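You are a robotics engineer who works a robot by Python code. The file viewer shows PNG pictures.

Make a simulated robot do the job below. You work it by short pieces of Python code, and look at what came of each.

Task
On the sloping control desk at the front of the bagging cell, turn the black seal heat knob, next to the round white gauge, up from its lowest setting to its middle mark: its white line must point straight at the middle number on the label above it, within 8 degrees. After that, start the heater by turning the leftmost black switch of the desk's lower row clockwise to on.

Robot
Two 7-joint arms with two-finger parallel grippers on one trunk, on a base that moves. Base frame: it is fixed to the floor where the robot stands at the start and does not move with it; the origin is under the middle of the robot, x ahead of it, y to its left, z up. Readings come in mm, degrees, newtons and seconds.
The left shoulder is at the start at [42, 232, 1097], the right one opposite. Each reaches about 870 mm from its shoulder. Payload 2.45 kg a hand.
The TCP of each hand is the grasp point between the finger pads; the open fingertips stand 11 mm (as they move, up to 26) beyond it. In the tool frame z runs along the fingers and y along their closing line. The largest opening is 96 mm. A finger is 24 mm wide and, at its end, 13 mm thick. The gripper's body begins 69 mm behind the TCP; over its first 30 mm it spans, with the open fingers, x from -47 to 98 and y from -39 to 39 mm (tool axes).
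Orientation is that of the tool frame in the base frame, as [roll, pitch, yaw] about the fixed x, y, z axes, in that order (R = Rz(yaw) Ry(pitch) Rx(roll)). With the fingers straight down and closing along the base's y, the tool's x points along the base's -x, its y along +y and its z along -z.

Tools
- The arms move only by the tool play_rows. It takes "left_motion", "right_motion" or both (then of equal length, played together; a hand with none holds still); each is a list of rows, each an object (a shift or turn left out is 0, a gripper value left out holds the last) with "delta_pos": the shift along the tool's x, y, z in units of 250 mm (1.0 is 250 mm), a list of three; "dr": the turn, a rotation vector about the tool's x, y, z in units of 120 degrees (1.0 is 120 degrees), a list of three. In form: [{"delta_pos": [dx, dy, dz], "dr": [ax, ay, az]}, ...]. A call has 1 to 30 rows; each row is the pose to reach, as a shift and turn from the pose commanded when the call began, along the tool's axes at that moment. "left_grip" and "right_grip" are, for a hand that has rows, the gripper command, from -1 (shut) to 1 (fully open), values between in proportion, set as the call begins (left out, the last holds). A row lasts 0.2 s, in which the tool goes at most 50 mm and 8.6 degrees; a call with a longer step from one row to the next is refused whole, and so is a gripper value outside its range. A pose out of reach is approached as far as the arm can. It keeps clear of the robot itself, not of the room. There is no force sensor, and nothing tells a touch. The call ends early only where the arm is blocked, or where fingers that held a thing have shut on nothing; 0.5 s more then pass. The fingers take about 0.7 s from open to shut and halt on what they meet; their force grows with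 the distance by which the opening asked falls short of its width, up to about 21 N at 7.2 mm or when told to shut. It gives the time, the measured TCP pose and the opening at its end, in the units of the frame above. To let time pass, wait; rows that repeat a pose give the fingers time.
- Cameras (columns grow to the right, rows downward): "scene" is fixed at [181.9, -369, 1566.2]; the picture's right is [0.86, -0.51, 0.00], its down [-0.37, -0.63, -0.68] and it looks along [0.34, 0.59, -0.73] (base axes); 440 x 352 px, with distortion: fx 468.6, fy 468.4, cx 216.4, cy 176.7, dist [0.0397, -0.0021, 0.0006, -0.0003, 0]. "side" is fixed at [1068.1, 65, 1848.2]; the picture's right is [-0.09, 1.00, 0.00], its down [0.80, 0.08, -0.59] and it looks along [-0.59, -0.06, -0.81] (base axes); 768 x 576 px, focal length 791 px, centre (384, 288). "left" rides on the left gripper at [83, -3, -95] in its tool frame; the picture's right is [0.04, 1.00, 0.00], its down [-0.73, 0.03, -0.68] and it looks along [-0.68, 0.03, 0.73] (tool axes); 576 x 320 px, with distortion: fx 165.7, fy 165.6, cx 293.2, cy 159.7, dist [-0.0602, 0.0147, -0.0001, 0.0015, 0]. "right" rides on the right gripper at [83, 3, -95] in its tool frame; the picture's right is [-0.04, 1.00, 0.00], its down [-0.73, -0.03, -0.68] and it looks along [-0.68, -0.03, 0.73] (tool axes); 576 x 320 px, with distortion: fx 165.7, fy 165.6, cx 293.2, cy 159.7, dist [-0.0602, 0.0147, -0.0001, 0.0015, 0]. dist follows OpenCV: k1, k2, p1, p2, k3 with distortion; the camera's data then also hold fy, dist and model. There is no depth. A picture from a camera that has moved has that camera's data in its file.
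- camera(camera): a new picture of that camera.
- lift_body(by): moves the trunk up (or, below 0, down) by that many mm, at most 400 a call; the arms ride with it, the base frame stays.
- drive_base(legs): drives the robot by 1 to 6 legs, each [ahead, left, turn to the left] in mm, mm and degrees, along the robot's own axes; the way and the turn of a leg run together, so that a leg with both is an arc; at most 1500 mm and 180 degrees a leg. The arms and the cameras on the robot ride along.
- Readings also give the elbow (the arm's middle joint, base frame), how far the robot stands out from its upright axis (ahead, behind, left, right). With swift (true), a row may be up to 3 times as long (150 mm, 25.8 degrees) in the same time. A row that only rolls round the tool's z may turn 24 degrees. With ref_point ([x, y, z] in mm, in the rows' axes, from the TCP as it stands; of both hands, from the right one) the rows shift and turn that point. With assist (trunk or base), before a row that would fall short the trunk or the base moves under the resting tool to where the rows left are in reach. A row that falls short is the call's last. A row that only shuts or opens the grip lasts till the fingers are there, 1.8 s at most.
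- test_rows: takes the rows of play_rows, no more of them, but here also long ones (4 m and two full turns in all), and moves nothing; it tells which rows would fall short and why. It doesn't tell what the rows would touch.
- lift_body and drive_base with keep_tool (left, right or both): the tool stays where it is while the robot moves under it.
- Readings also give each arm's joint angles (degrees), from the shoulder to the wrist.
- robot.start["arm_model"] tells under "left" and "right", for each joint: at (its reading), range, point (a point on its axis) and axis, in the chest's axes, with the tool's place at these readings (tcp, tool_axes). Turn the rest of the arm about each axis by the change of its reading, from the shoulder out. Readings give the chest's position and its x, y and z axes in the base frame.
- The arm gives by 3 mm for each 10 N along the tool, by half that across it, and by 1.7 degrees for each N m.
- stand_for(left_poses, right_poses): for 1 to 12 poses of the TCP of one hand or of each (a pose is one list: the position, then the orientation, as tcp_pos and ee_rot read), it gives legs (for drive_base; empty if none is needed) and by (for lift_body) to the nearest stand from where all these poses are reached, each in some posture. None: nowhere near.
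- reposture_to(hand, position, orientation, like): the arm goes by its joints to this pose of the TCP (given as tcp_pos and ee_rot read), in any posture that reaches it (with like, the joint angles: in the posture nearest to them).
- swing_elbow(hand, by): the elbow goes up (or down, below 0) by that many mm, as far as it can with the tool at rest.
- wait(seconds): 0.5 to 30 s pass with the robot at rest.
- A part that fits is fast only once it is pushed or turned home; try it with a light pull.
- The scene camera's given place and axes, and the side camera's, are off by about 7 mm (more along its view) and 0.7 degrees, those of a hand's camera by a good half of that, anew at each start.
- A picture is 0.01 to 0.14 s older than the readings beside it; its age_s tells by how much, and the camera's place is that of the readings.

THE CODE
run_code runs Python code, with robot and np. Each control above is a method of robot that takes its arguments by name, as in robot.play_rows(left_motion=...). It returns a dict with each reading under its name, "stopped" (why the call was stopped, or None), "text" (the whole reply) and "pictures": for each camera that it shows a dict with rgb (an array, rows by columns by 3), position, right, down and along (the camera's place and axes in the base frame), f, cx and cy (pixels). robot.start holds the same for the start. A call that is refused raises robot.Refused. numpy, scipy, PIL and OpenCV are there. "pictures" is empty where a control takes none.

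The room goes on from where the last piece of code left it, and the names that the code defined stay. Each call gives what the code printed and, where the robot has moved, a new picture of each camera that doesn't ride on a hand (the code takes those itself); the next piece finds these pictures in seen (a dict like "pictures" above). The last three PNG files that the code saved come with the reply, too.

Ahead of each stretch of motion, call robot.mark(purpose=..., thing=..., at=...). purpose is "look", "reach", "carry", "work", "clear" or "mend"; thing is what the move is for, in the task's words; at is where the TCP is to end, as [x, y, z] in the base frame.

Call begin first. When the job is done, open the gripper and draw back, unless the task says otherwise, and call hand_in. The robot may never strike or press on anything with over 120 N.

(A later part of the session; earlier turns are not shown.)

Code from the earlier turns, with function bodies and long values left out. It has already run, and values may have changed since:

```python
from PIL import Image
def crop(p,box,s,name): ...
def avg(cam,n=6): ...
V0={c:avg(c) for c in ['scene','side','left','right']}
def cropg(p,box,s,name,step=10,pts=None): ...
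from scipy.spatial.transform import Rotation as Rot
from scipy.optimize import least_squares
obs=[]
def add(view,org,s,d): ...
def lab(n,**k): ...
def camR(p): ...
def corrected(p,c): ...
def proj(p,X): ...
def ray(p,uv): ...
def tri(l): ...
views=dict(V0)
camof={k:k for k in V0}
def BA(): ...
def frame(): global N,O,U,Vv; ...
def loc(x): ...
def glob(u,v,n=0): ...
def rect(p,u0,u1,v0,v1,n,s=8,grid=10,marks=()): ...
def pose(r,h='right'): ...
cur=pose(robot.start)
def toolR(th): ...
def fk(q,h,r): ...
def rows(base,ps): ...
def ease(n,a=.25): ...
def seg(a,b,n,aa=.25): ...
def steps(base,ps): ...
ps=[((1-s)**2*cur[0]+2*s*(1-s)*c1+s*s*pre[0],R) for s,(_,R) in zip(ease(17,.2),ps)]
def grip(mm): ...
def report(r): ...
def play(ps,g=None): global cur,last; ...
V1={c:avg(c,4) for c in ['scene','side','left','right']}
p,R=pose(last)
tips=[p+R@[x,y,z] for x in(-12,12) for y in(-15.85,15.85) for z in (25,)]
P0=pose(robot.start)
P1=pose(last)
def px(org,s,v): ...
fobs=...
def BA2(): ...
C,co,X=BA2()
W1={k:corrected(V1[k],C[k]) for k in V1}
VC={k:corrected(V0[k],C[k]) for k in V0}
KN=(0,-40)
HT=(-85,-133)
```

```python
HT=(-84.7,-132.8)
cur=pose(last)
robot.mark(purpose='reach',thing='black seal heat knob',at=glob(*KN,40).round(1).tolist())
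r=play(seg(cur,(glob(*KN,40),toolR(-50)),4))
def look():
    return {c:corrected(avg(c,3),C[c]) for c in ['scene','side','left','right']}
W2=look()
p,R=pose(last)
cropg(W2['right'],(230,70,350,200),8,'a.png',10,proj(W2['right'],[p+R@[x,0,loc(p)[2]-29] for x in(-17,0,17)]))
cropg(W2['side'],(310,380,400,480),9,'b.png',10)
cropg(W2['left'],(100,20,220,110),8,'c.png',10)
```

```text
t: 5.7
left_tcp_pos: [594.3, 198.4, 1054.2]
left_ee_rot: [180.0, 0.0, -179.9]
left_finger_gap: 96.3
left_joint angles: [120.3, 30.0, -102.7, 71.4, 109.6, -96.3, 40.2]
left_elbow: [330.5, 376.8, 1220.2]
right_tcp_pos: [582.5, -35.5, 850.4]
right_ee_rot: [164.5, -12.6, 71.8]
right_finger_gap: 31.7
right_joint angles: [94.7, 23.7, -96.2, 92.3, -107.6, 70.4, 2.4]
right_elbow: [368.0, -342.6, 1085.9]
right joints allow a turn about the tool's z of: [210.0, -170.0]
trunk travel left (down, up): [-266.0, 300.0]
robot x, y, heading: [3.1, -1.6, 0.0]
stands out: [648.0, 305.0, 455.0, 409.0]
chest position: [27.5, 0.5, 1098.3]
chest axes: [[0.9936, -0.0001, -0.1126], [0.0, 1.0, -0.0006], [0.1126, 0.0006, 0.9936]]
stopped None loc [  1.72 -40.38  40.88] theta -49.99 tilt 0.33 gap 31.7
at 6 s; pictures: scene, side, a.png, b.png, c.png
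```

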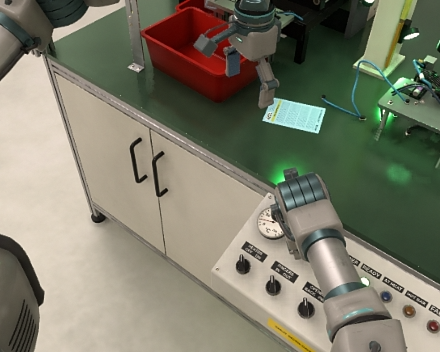

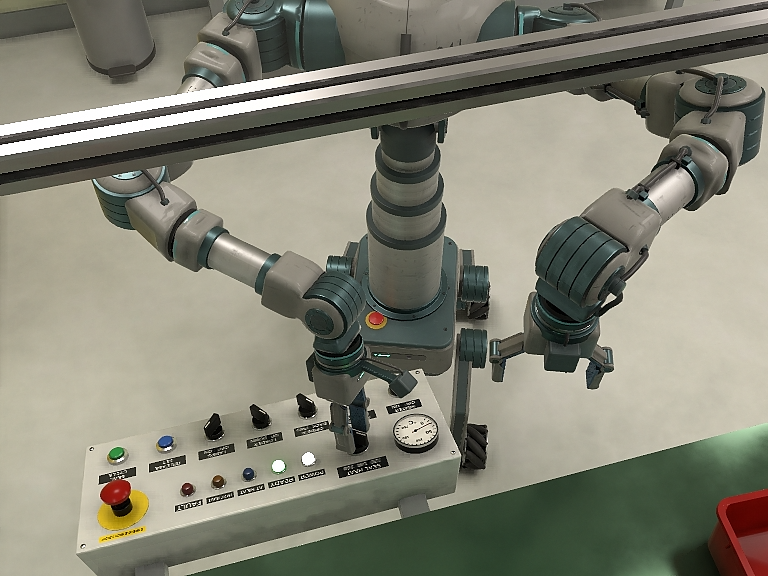

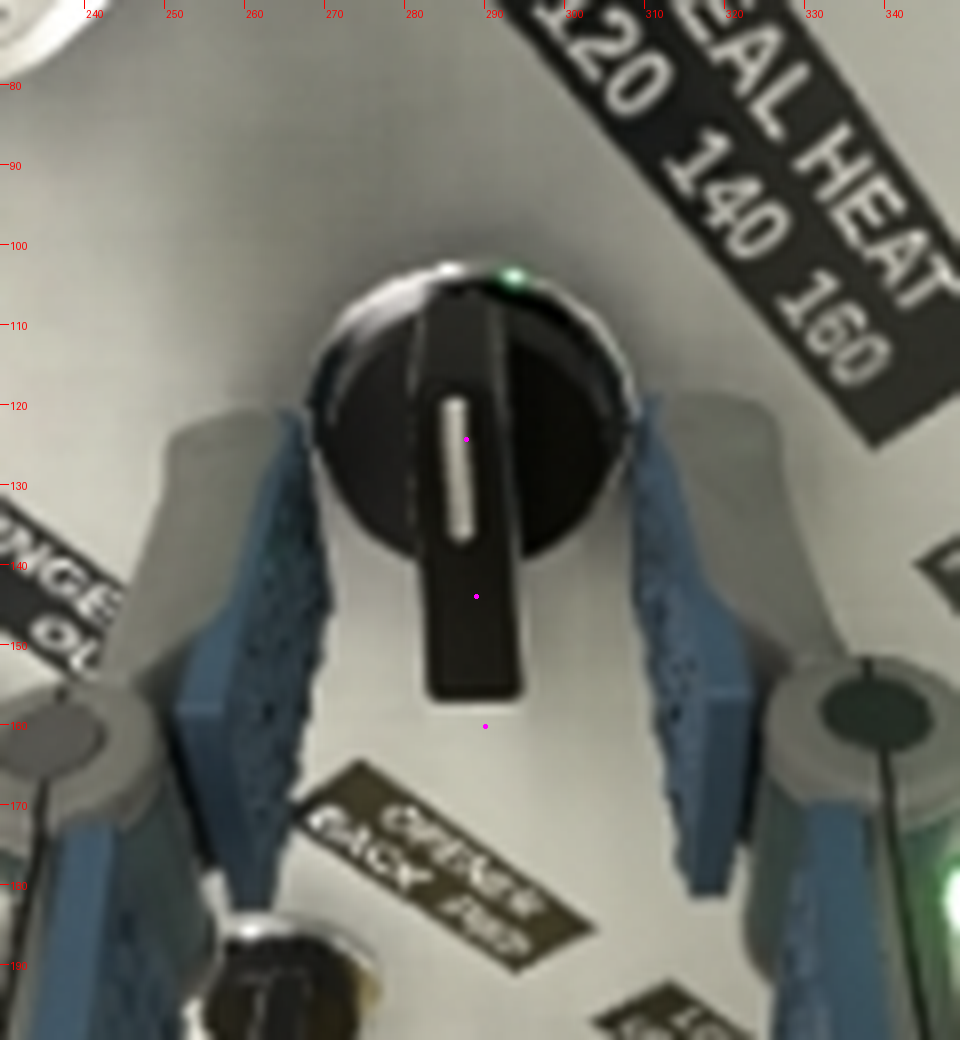

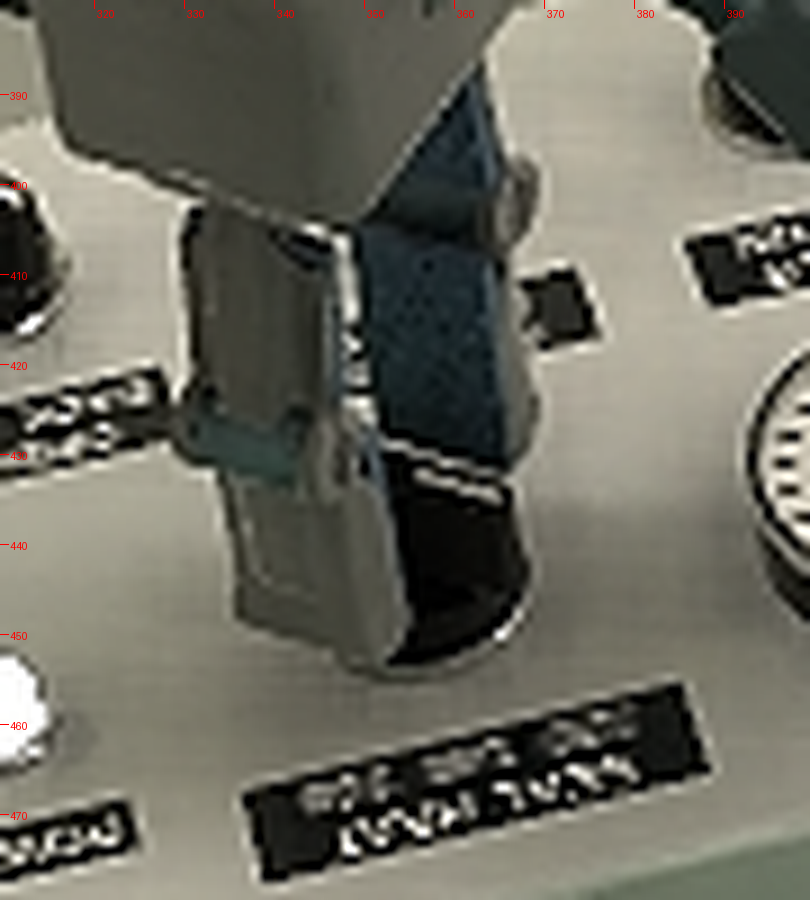

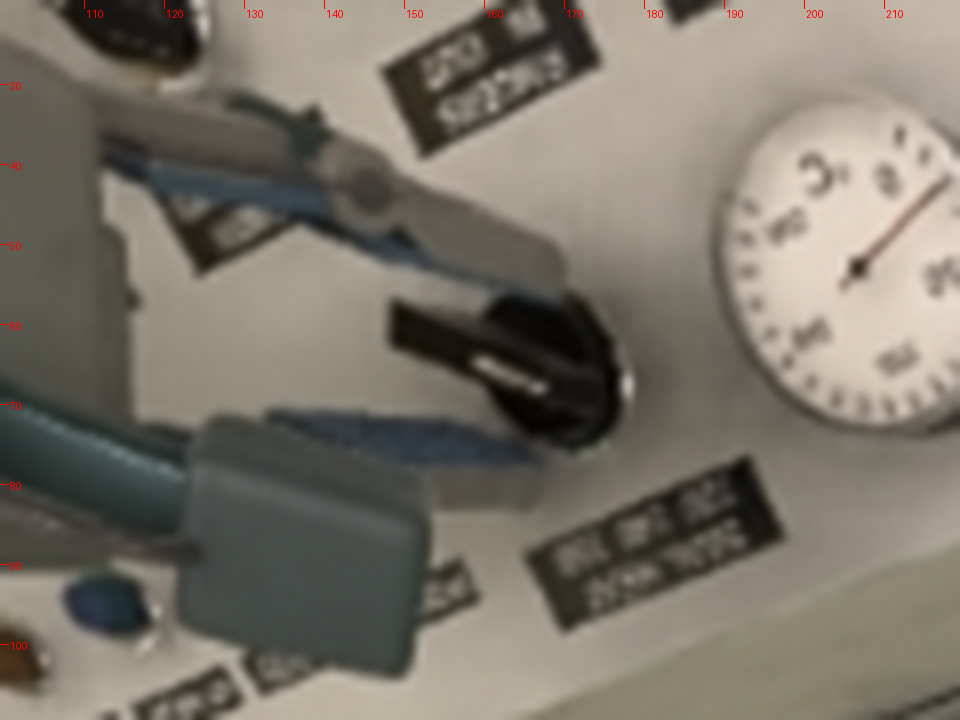

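```python
cropg(W2['right'],(100,20,400,220),4,'a.png',20,proj(W2['right'],[X[k] for k in X if k[:4] in('seal','heat','fing','open') or k[0]=='*']))
Image.fromarray(np.hstack([rect(W2['right'],-40,40,-70,15,n,7,marks=[(*KN,17),(-34.9,9.5),(34.9,9.5),(34.9,-9.5),(-34.9,-9.5)]) for n in (0,29)])).save('b.png')
```

```text
at 6 s; pictures: a.png, b.png
```

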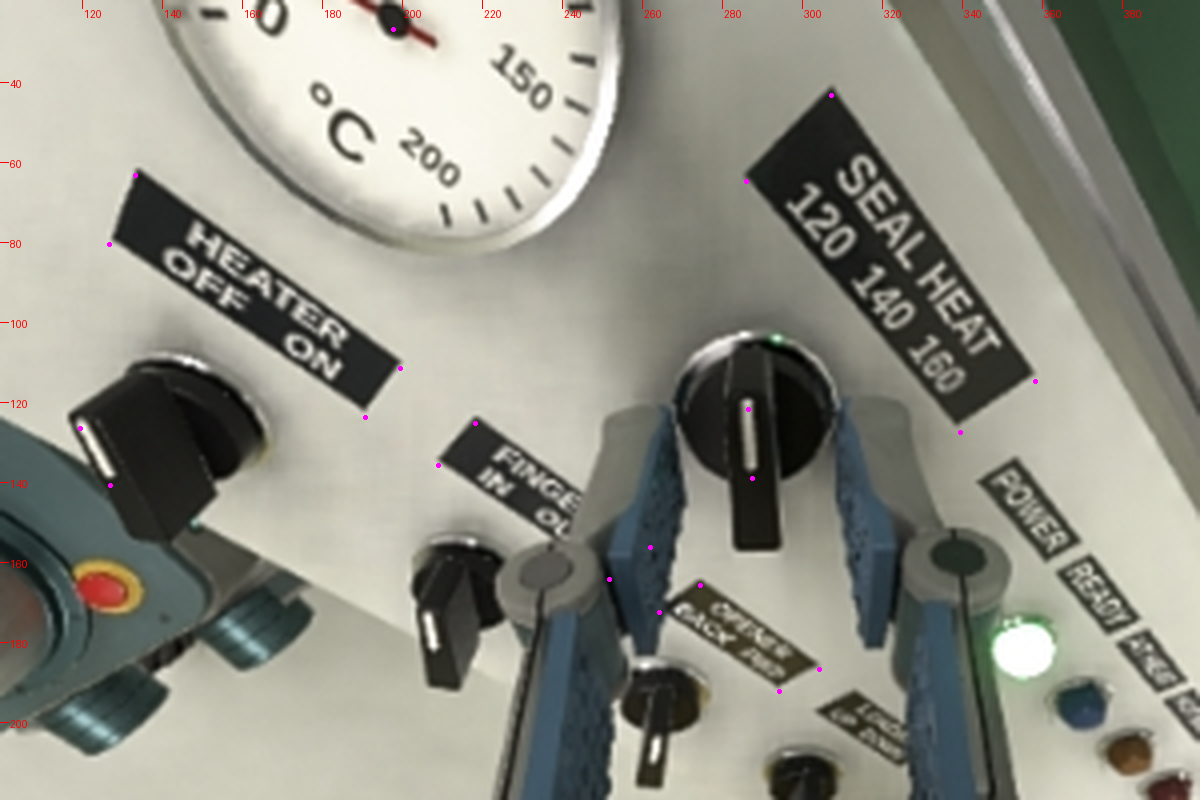

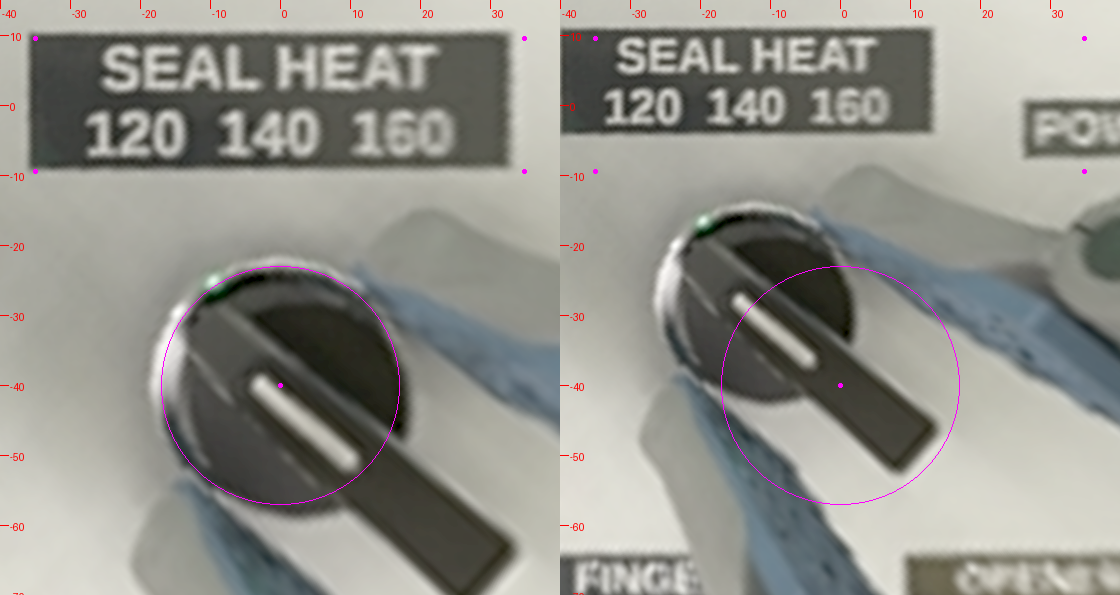

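```python
cur=pose(last)
GK=glob(-.4,-39.7,39)
robot.mark(purpose='work',thing='black seal heat knob',at=GK.round(1).tolist())
r=play([(GK,toolR(-50))]*2,-1)
if r['stopped'] is None and 2.5<r['right_finger_gap']<11:
    r=play(seg(cur,(GK,toolR(0)),9))
W3=look()
cropg(W3['right'],(210,30,370,190),6,'a.png',10)
Image.fromarray(np.hstack([rect(W3['right'],-40,40,-70,15,n,7,marks=[(*KN,17),(0,-23),(0,-57),(0,-4.5)]) for n in (0,29)])).save('b.png')
cropg(W3['left'],(100,20,220,110),8,'c.png',10)
```

```text
t: 6.3
left_tcp_pos: [594.0, 198.4, 1054.5]
left_ee_rot: [180.0, 0.0, -179.9]
left_finger_gap: 96.3
left_joint angles: [120.3, 30.0, -102.7, 71.4, 109.6, -96.3, 40.2]
left_elbow: [330.5, 376.8, 1220.2]
right_tcp_pos: [581.9, -33.4, 849.0]
right_ee_rot: [164.4, -13.1, 71.7]
right_finger_gap: 10.4
right_joint angles: [94.5, 23.5, -96.1, 92.2, -107.9, 70.1, 2.7]
right_elbow: [370.4, -341.5, 1083.4]
right joints allow a turn about the tool's z of: [210.0, -170.0]
trunk travel left (down, up): [-266.0, 300.0]
robot x, y, heading: [3.1, -1.6, 0.0]
stands out: [647.0, 305.0, 455.0, 408.0]
chest position: [27.2, 0.3, 1098.4]
chest axes: [[0.9937, -0.0001, -0.1121], [0.0, 1.0, -0.0004], [0.1121, 0.0004, 0.9937]]
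stopped None loc [ -0.45 -40.72  39.51] theta -49.76 tilt 0.18 gap 10.4
t: 8.4
left_tcp_pos: [594.1, 198.0, 1054.4]
left_ee_rot: [180.0, 0.0, -179.9]
left_finger_gap: 96.3
left_joint angles: [120.3, 30.0, -102.7, 71.3, 109.6, -96.3, 40.2]
left_elbow: [330.5, 376.8, 1220.2]
right_tcp_pos: [581.8, -33.2, 848.9]
right_ee_rot: [179.9, -20.3, 20.1]
right_finger_gap: 10.4
right_joint angles: [90.1, 23.6, -90.2, 92.3, -111.7, 74.4, 51.3]
right_elbow: [367.6, -338.8, 1062.4]
right joints allow a turn about the tool's z of: [160.0, -220.0]
trunk travel left (down, up): [-266.0, 300.0]
robot x, y, heading: [3.1, -1.6, 0.0]
stands out: [647.0, 305.0, 455.0, 405.0]
chest position: [28.2, 0.3, 1098.1]
chest axes: [[0.9937, 0.0, -0.1122], [0.0, 1.0, -0.0001], [0.1122, 0.0001, 0.9937]]
stopped None loc [ -0.68 -40.78  39.42] theta -0.0 tilt 0.2 gap 10.4
at 8 s; pictures: scene, side, a.png, b.png, c.png
```

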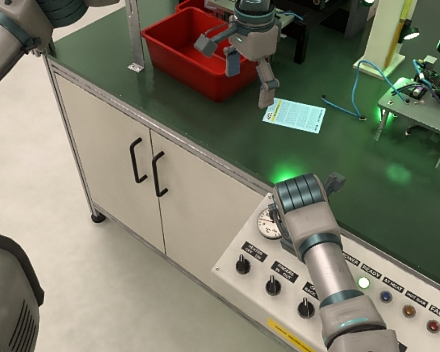

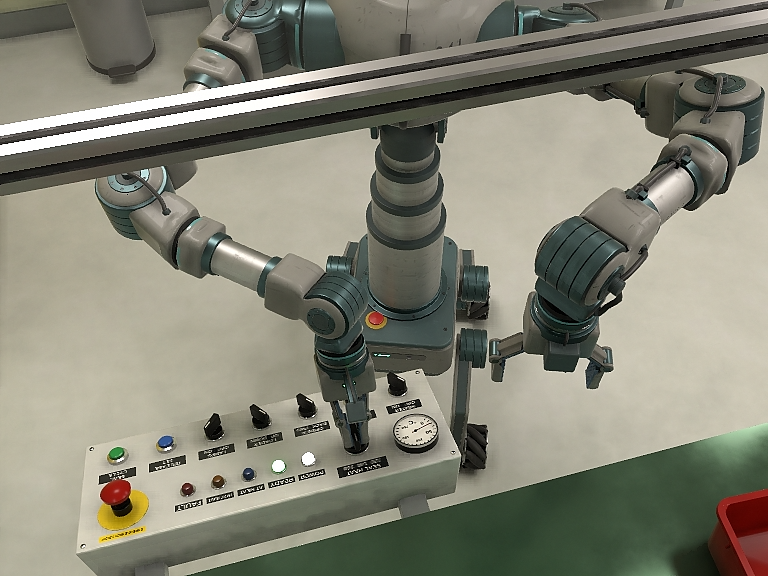

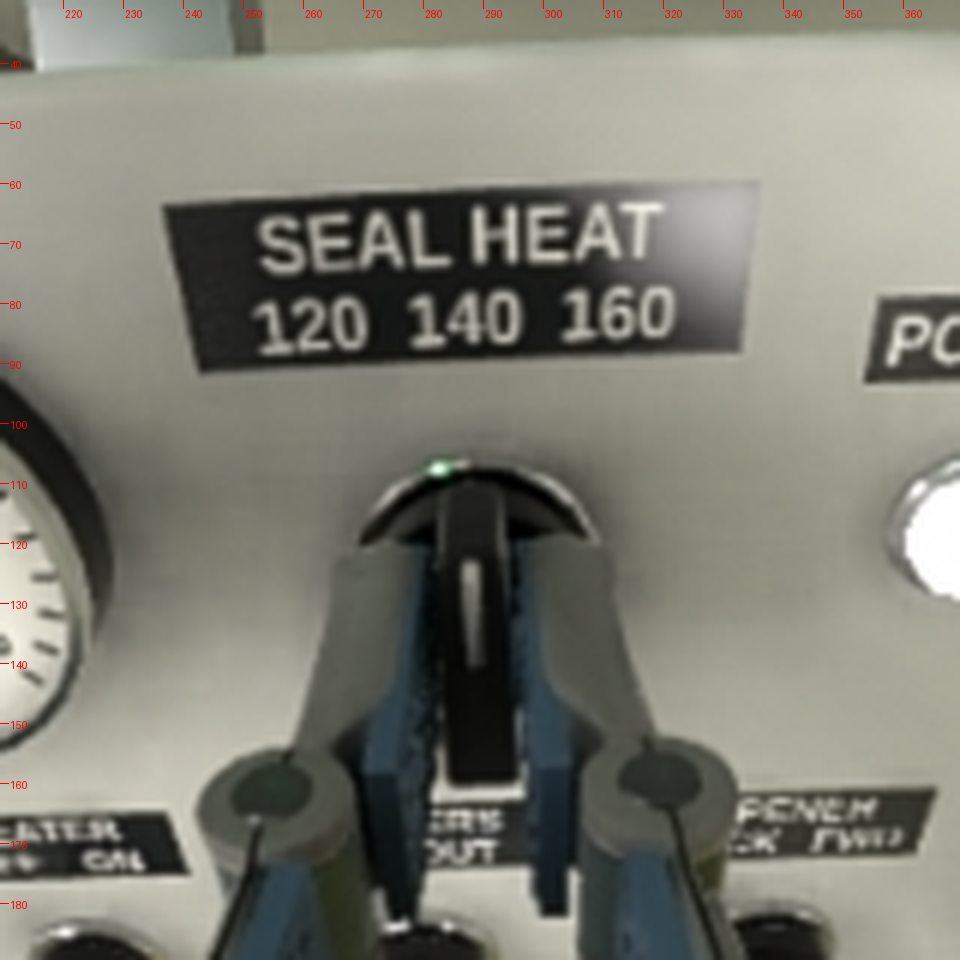

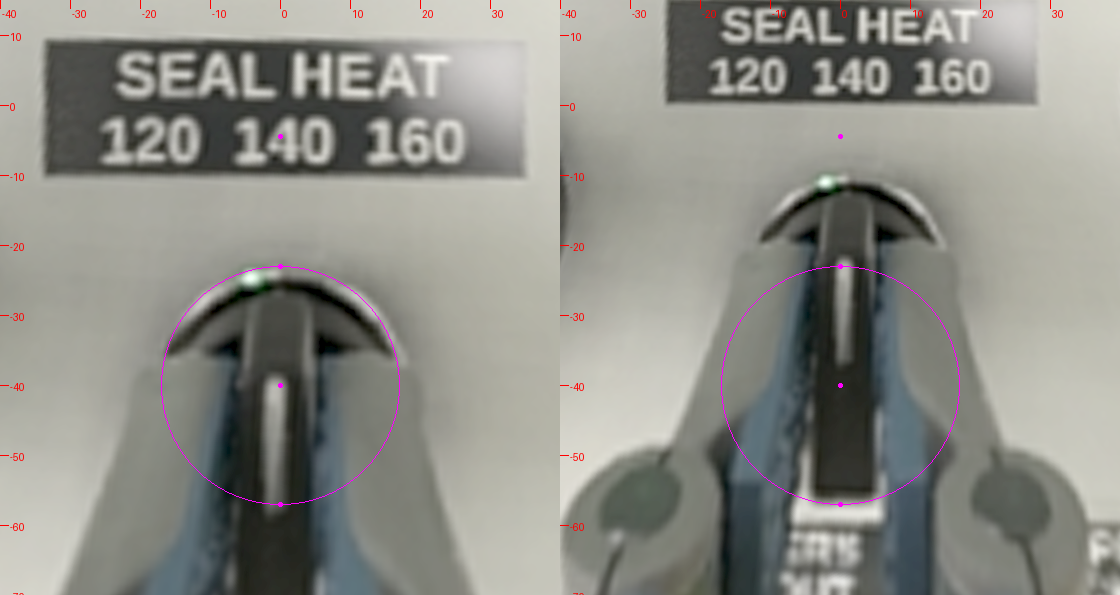

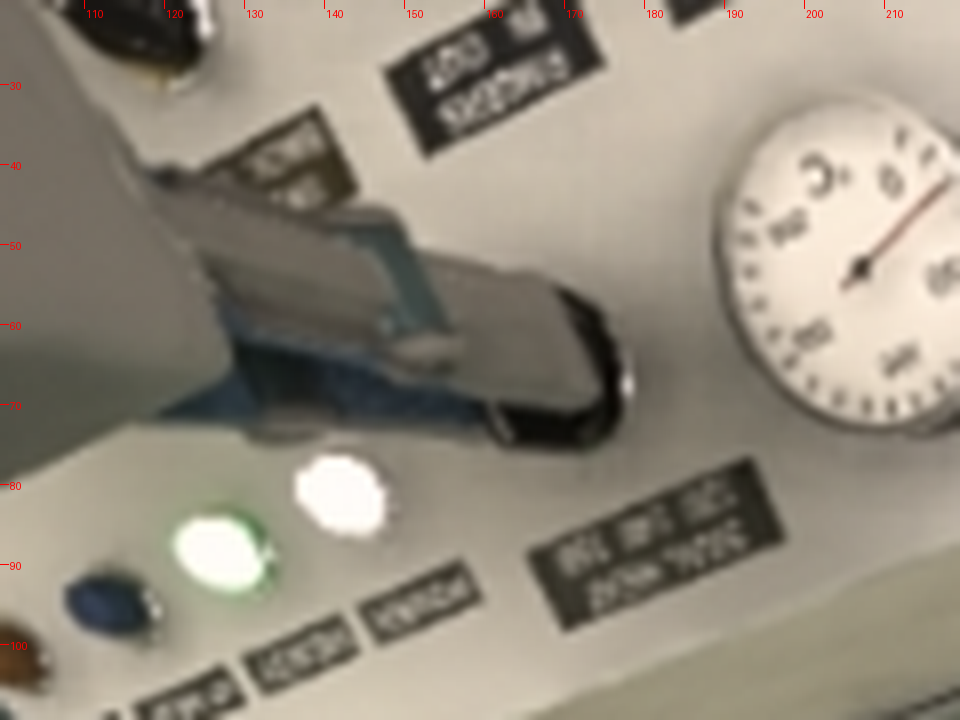

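```python
GH=glob(*HT,39)
def arch(a,b,h,n):
    rv=Rot.from_matrix(a[1].T@b[1]).as_rotvec(); out=[]
    for s in ease(n,.15):
        w=3*s*s*(1-s)+s**3
        out.append((a[0]+(b[0]-a[0])*w+N*h*3*s*(1-s),a[1]@Rot.from_rotvec(rv*w).as_matrix()))
    return out
ps=arch(cur,(GH,toolR(-35)),60,12)
t=robot.test_rows(right_motion=rows(cur,ps+seg(ps[-1],(GH,toolR(35)),11)))['text']; print(t,steps(cur,ps))
if t.startswith('every'):
    robot.mark(purpose='clear',thing='black seal heat knob',at=GK.round(1).tolist())
    r=play([cur],grip(32))
    if r['right_finger_gap']>25:
        robot.mark(purpose='reach',thing='leftmost black switch of the lower row (heater)',at=GH.round(1).tolist())
        r=play(ps)
    W4=look()
    p,R=pose(last)
    cropg(W4['right'],(200,0,460,200),5,'a.png',10,proj(W4['right'],[p+R@[x,0,loc(p)[2]-29] for x in(-15,0,15)]+[X[k] for k in X if k[:4] in('seal','heat','fing')]))
    Image.fromarray(np.hstack([rect(W4['right'],-120,-50,-165,-80,29,6,marks=[(*HT,15)])]+[rect(W4[c],-35,35,-70,15,29,6,marks=[(*KN,17),(0,-23),(0,-57)]) for c in ('side','left')])).save('b.png')
    cropg(W4['side'],(330,330,460,480),7,'c.png',10)
```

```text
every row is in reach (np.float64(18.275899390822385), np.float64(5.070336257910747))
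t: 9.2
left_tcp_pos: [594.2, 198.4, 1054.3]
left_ee_rot: [180.0, 0.0, -179.9]
left_finger_gap: 96.3
left_joint angles: [120.3, 30.0, -102.7, 71.4, 109.6, -96.3, 40.2]
left_elbow: [330.1, 380.5, 1219.0]
right_tcp_pos: [583.3, -31.8, 848.5]
right_ee_rot: [180.0, -20.2, 20.0]
right_finger_gap: 32.1
right_joint angles: [90.1, 23.4, -90.2, 92.2, -111.7, 74.4, 51.4]
right_elbow: [368.9, -341.4, 1059.8]
right joints allow a turn about the tool's z of: [160.0, -220.0]
trunk travel left (down, up): [-266.0, 300.0]
robot x, y, heading: [3.1, -1.5, 0.0]
stands out: [648.0, 305.0, 455.0, 404.0]
chest position: [28.4, 0.8, 1098.0]
chest axes: [[0.9937, 0.0, -0.1124], [-0.0001, 1.0, -0.0005], [0.1124, 0.0005, 0.9937]]
stopped None loc [ -1.47 -39.14  38.39] theta 0.09 tilt 0.1 gap 32.1
t: 12.1
left_tcp_pos: [593.6, 199.2, 1054.8]
left_ee_rot: [-179.9, 0.0, -179.9]
left_finger_gap: 96.3
left_joint angles: [120.3, 30.0, -102.7, 71.3, 109.6, -96.3, 40.2]
left_elbow: [328.2, 378.0, 1217.4]
right_tcp_pos: [472.7, 17.7, 816.2]
right_ee_rot: [168.0, -16.8, 56.8]
right_finger_gap: 32.1
right_joint angles: [90.5, 20.3, -98.3, 110.0, -118.9, 75.8, 39.5]
right_elbow: [374.1, -323.0, 1060.4]
right joints allow a turn about the tool's z of: [170.0, -230.0]
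trunk travel left (down, up): [-266.0, 300.0]
robot x, y, heading: [3.1, -1.6, 0.0]
stands out: [648.0, 305.0, 455.0, 383.0]
chest position: [27.3, 1.2, 1097.9]
chest axes: [[0.9937, -0.0001, -0.1123], [0.0, 1.0, -0.001], [0.1123, 0.001, 0.9937]]
stopped None loc [ -85.96 -131.81   37.96] theta -34.9 tilt 0.36 gap 32.1
at 12 s; pictures: scene, side, a.png, b.png, c.png
```

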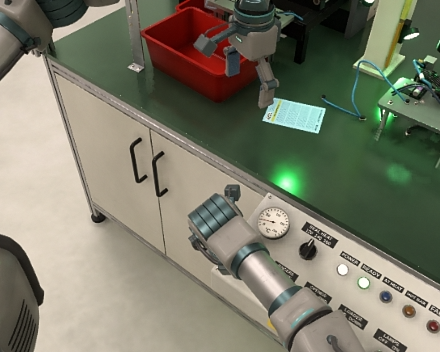

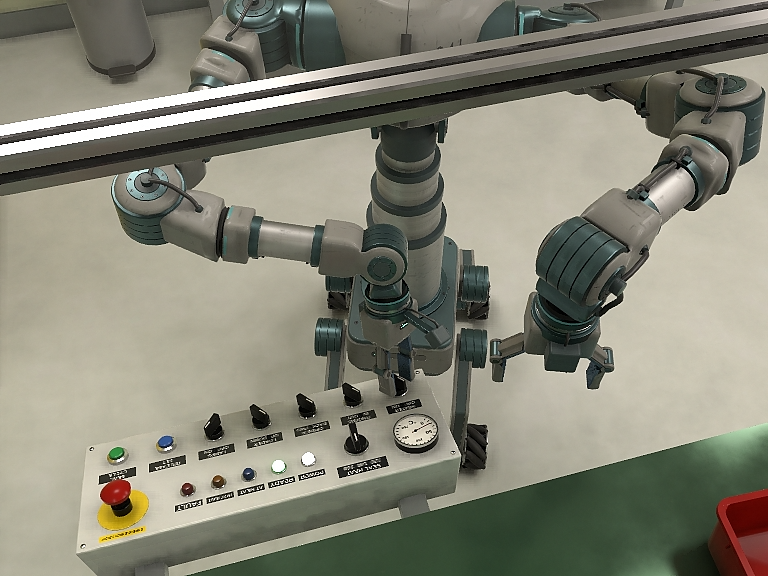

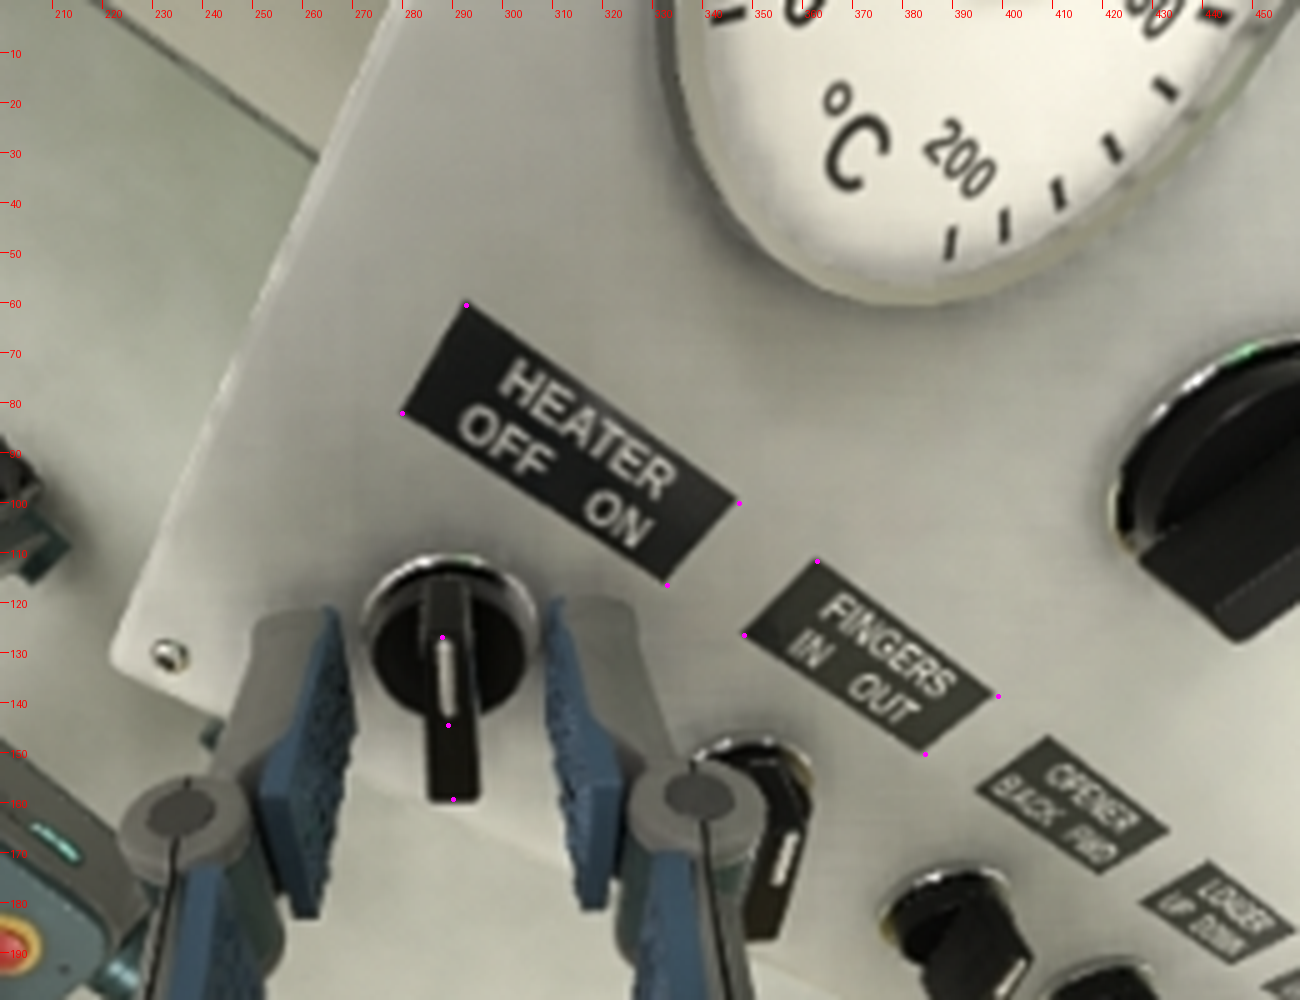

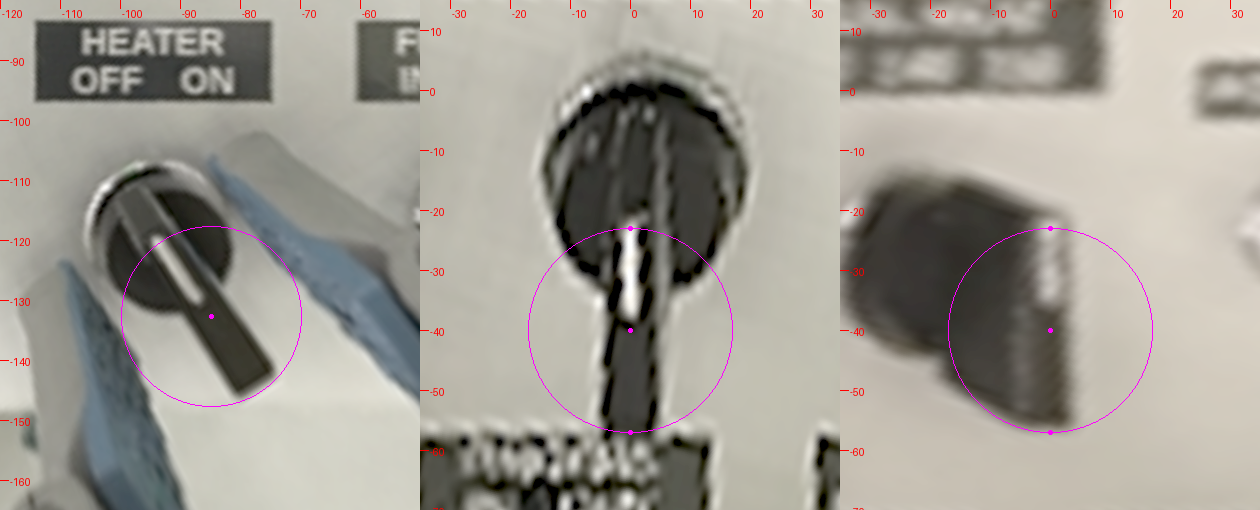

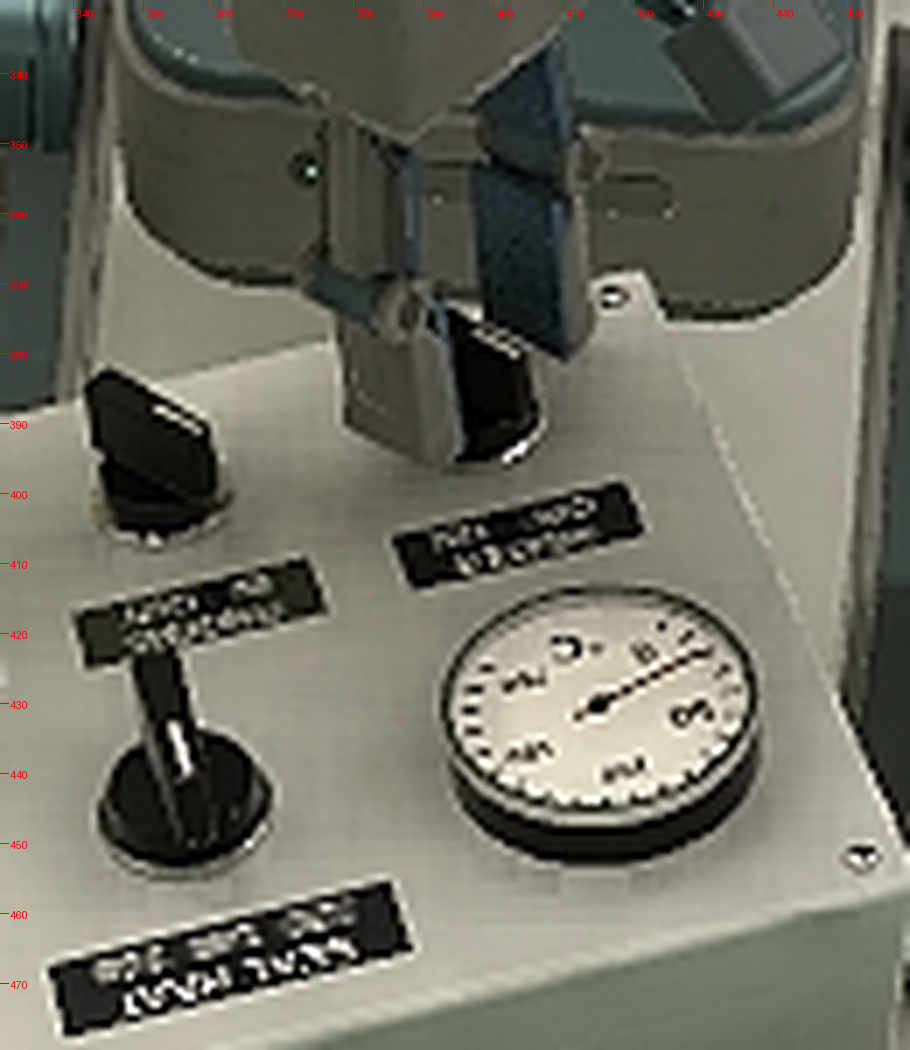

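```python
robot.mark(purpose='work',thing='leftmost black switch of the lower row (heater)',at=GH.round(1).tolist())
r=play([cur],-1)
if r['stopped'] is None and 2.5<r['right_finger_gap']<12:
    r=play(seg(cur,(GH,toolR(34.5)),11))
W5=look()
cropg(W5['right'],(180,20,400,200),5,'a.png',10)
Image.fromarray(rect(W5['right'],-120,-50,-165,-80,29,8,marks=[(*HT,15),(HT[0]+15*np.sin(.611),HT[1]+15*np.cos(.611))])).save('b.png')
```

```text
t: 12.8
left_tcp_pos: [593.4, 199.1, 1054.9]
left_ee_rot: [-179.9, 0.0, -179.9]
left_finger_gap: 96.3
left_joint angles: [120.3, 30.0, -102.7, 71.3, 109.6, -96.3, 40.2]
left_elbow: [328.2, 378.0, 1217.4]
right_tcp_pos: [470.6, 17.3, 817.7]
right_ee_rot: [168.0, -16.8, 56.9]
right_finger_gap: 8.8
right_joint angles: [90.5, 20.2, -98.3, 110.0, -118.8, 75.9, 39.4]
right_elbow: [372.3, -322.2, 1063.3]
right joints allow a turn about the tool's z of: [170.0, -230.0]
trunk travel left (down, up): [-266.0, 300.0]
robot x, y, heading: [3.1, -1.6, 0.0]
stands out: [647.0, 305.0, 455.0, 382.0]
chest position: [27.0, 1.1, 1097.9]
chest axes: [[0.9937, -0.0001, -0.112], [0.0, 1.0, -0.0009], [0.112, 0.0009, 0.9937]]
stopped None loc [ -86.31 -133.27   40.1 ] theta -35.0 tilt 0.36 gap 8.8
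t: 15.2
left_tcp_pos: [593.7, 199.0, 1054.7]
left_ee_rot: [-179.9, 0.0, -179.9]
left_finger_gap: 96.3
left_joint angles: [120.3, 30.0, -102.7, 71.3, 109.6, -96.3, 40.2]
left_elbow: [328.2, 378.0, 1217.4]
right_tcp_pos: [472.1, 16.2, 817.1]
right_ee_rot: [-168.0, -16.7, -16.1]
right_finger_gap: 8.8
right_joint angles: [80.0, 20.6, -86.7, 109.9, -124.3, 85.2, 103.1]
right_elbow: [361.6, -324.0, 1005.8]
right joints allow a turn about the tool's z of: [100.0, -290.0]
trunk travel left (down, up): [-266.0, 300.0]
robot x, y, heading: [3.1, -1.6, 0.0]
stands out: [648.0, 305.0, 455.0, 381.0]
chest position: [27.5, 0.9, 1097.6]
chest axes: [[0.9936, -0.0001, -0.1127], [0.0, 1.0, -0.0007], [0.1127, 0.0007, 0.9936]]
stopped None loc [ -84.76 -132.51   39.18] theta 34.45 tilt 0.27 gap 8.8
at 15 s; pictures: scene, side, a.png, b.png
```

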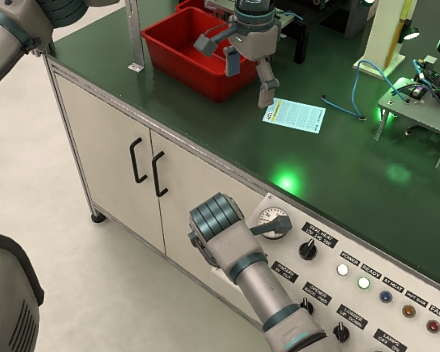

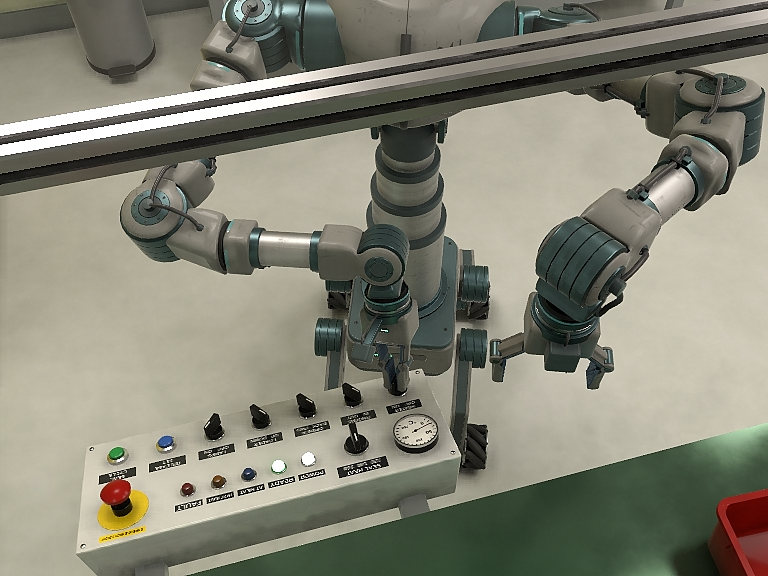

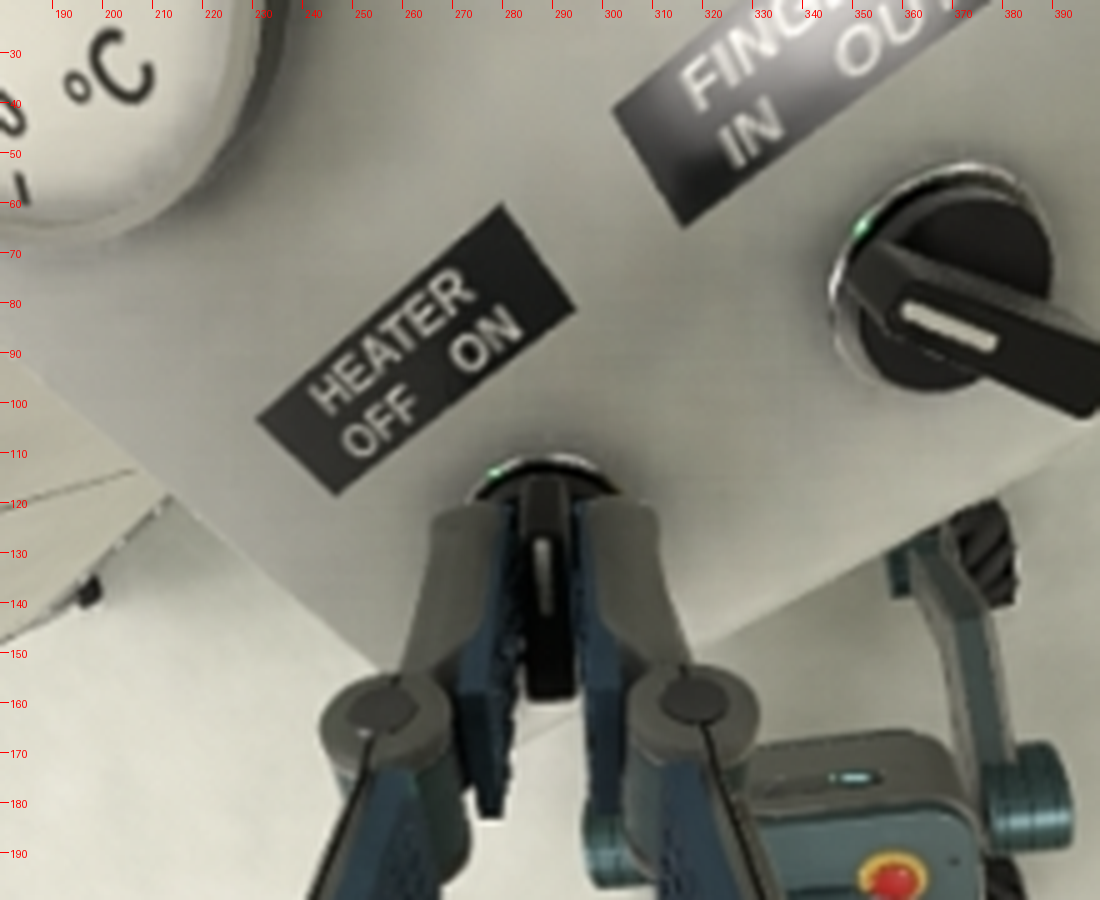

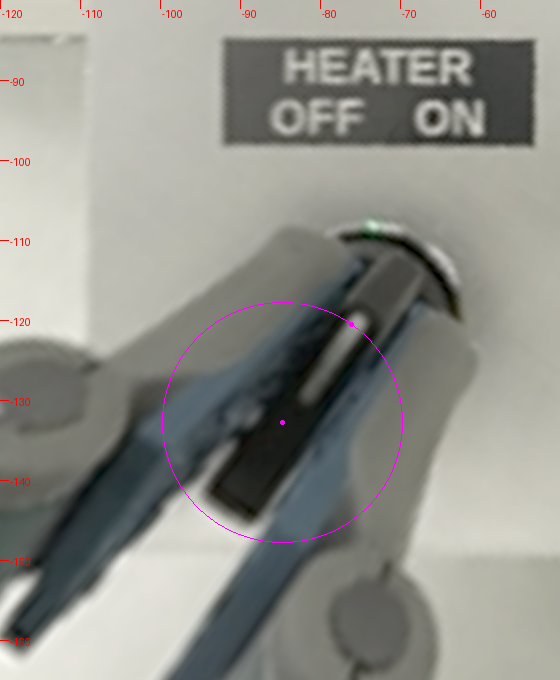

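```python
END=glob(*HT,165)+np.array([15,-10,0])
ps=[((1-s)**2*cur[0]+2*s*(1-s)*(cur[0]+N*65)+s*s*END,cur[1]) for s in ease(7)]
t=robot.test_rows(right_motion=rows(cur,ps))['text']; print(t)
if t.startswith('every'):
    robot.mark(purpose='clear',thing='leftmost black switch of the lower row (heater)',at=END.round(1).tolist())
    r=play([cur],grip(32))
    if r['right_finger_gap']>25: r=play(ps,1)
    W6=look()
    Image.fromarray(W6['right']['rgb']).resize((1440,800),Image.LANCZOS).save('a.png')
    mk=[(*KN,17),(0,-23),(0,-57),(*HT,15),(HT[0]+15*np.sin(.611),HT[1]+15*np.cos(.611))]
    Image.fromarray(np.hstack([rect(W6[c],-115,35,-160,15,29,4,marks=mk) for c in ('side','right')])).save('b.png')
    Image.fromarray(np.vstack([V0['side']['rgb'][355:560,70:470],W6['side']['rgb'][355:560,70:470]])).resize((1200,1230),Image.LANCZOS).save('c.png')
```

```text
every row is in reach
t: 16.1
left_tcp_pos: [593.6, 199.0, 1054.8]
left_ee_rot: [-179.9, 0.0, -179.9]
left_finger_gap: 96.3
left_joint angles: [120.3, 30.0, -102.7, 71.3, 109.6, -96.3, 40.2]
left_elbow: [328.2, 378.0, 1217.4]
right_tcp_pos: [471.8, 16.4, 816.9]
right_ee_rot: [-168.1, -16.5, -16.1]
right_finger_gap: 31.9
right_joint angles: [80.0, 20.6, -86.7, 109.8, -124.1, 85.1, 103.2]
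right_elbow: [361.6, -325.6, 1007.1]
right joints allow a turn about the tool's z of: [100.0, -290.0]
trunk travel left (down, up): [-266.0, 300.0]
robot x, y, heading: [3.1, -1.6, 0.0]
stands out: [648.0, 305.0, 455.0, 381.0]
chest position: [27.3, 1.0, 1097.6]
chest axes: [[0.9936, -0.0001, -0.1126], [0.0, 1.0, -0.0008], [0.1126, 0.0008, 0.9936]]
stopped None loc [ -85.05 -132.78   39.07] theta 34.49 tilt 0.08 gap 31.9
t: 17.8
left_tcp_pos: [593.6, 199.0, 1054.7]
left_ee_rot: [-179.9, 0.0, -179.9]
left_finger_gap: 96.3
left_joint angles: [120.2, 30.0, -102.7, 71.3, 109.6, -96.3, 40.1]
left_elbow: [328.2, 378.0, 1217.4]
right_tcp_pos: [445.5, -7.6, 934.5]
right_ee_rot: [-167.9, -16.6, -16.1]
right_finger_gap: 95.4
right_joint angles: [89.6, 24.2, -77.3, 119.2, -110.3, 95.3, 105.7]
right_elbow: [366.7, -343.7, 1070.4]
right joints allow a turn about the tool's z of: [70.0, -280.0]
trunk travel left (down, up): [-266.0, 300.0]
robot x, y, heading: [3.1, -1.6, 0.0]
stands out: [648.0, 305.0, 455.0, 410.0]
chest position: [28.2, 1.6, 1099.2]
chest axes: [[0.9938, -0.0001, -0.1116], [0.0, 1.0, -0.0008], [0.1116, 0.0008, 0.9938]]
stopped None loc [ -71.7  -123.11  160.82] theta 34.47 tilt 0.3 gap 95.4
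at 18 s; pictures: scene, side, a.png, b.png, c.png
```

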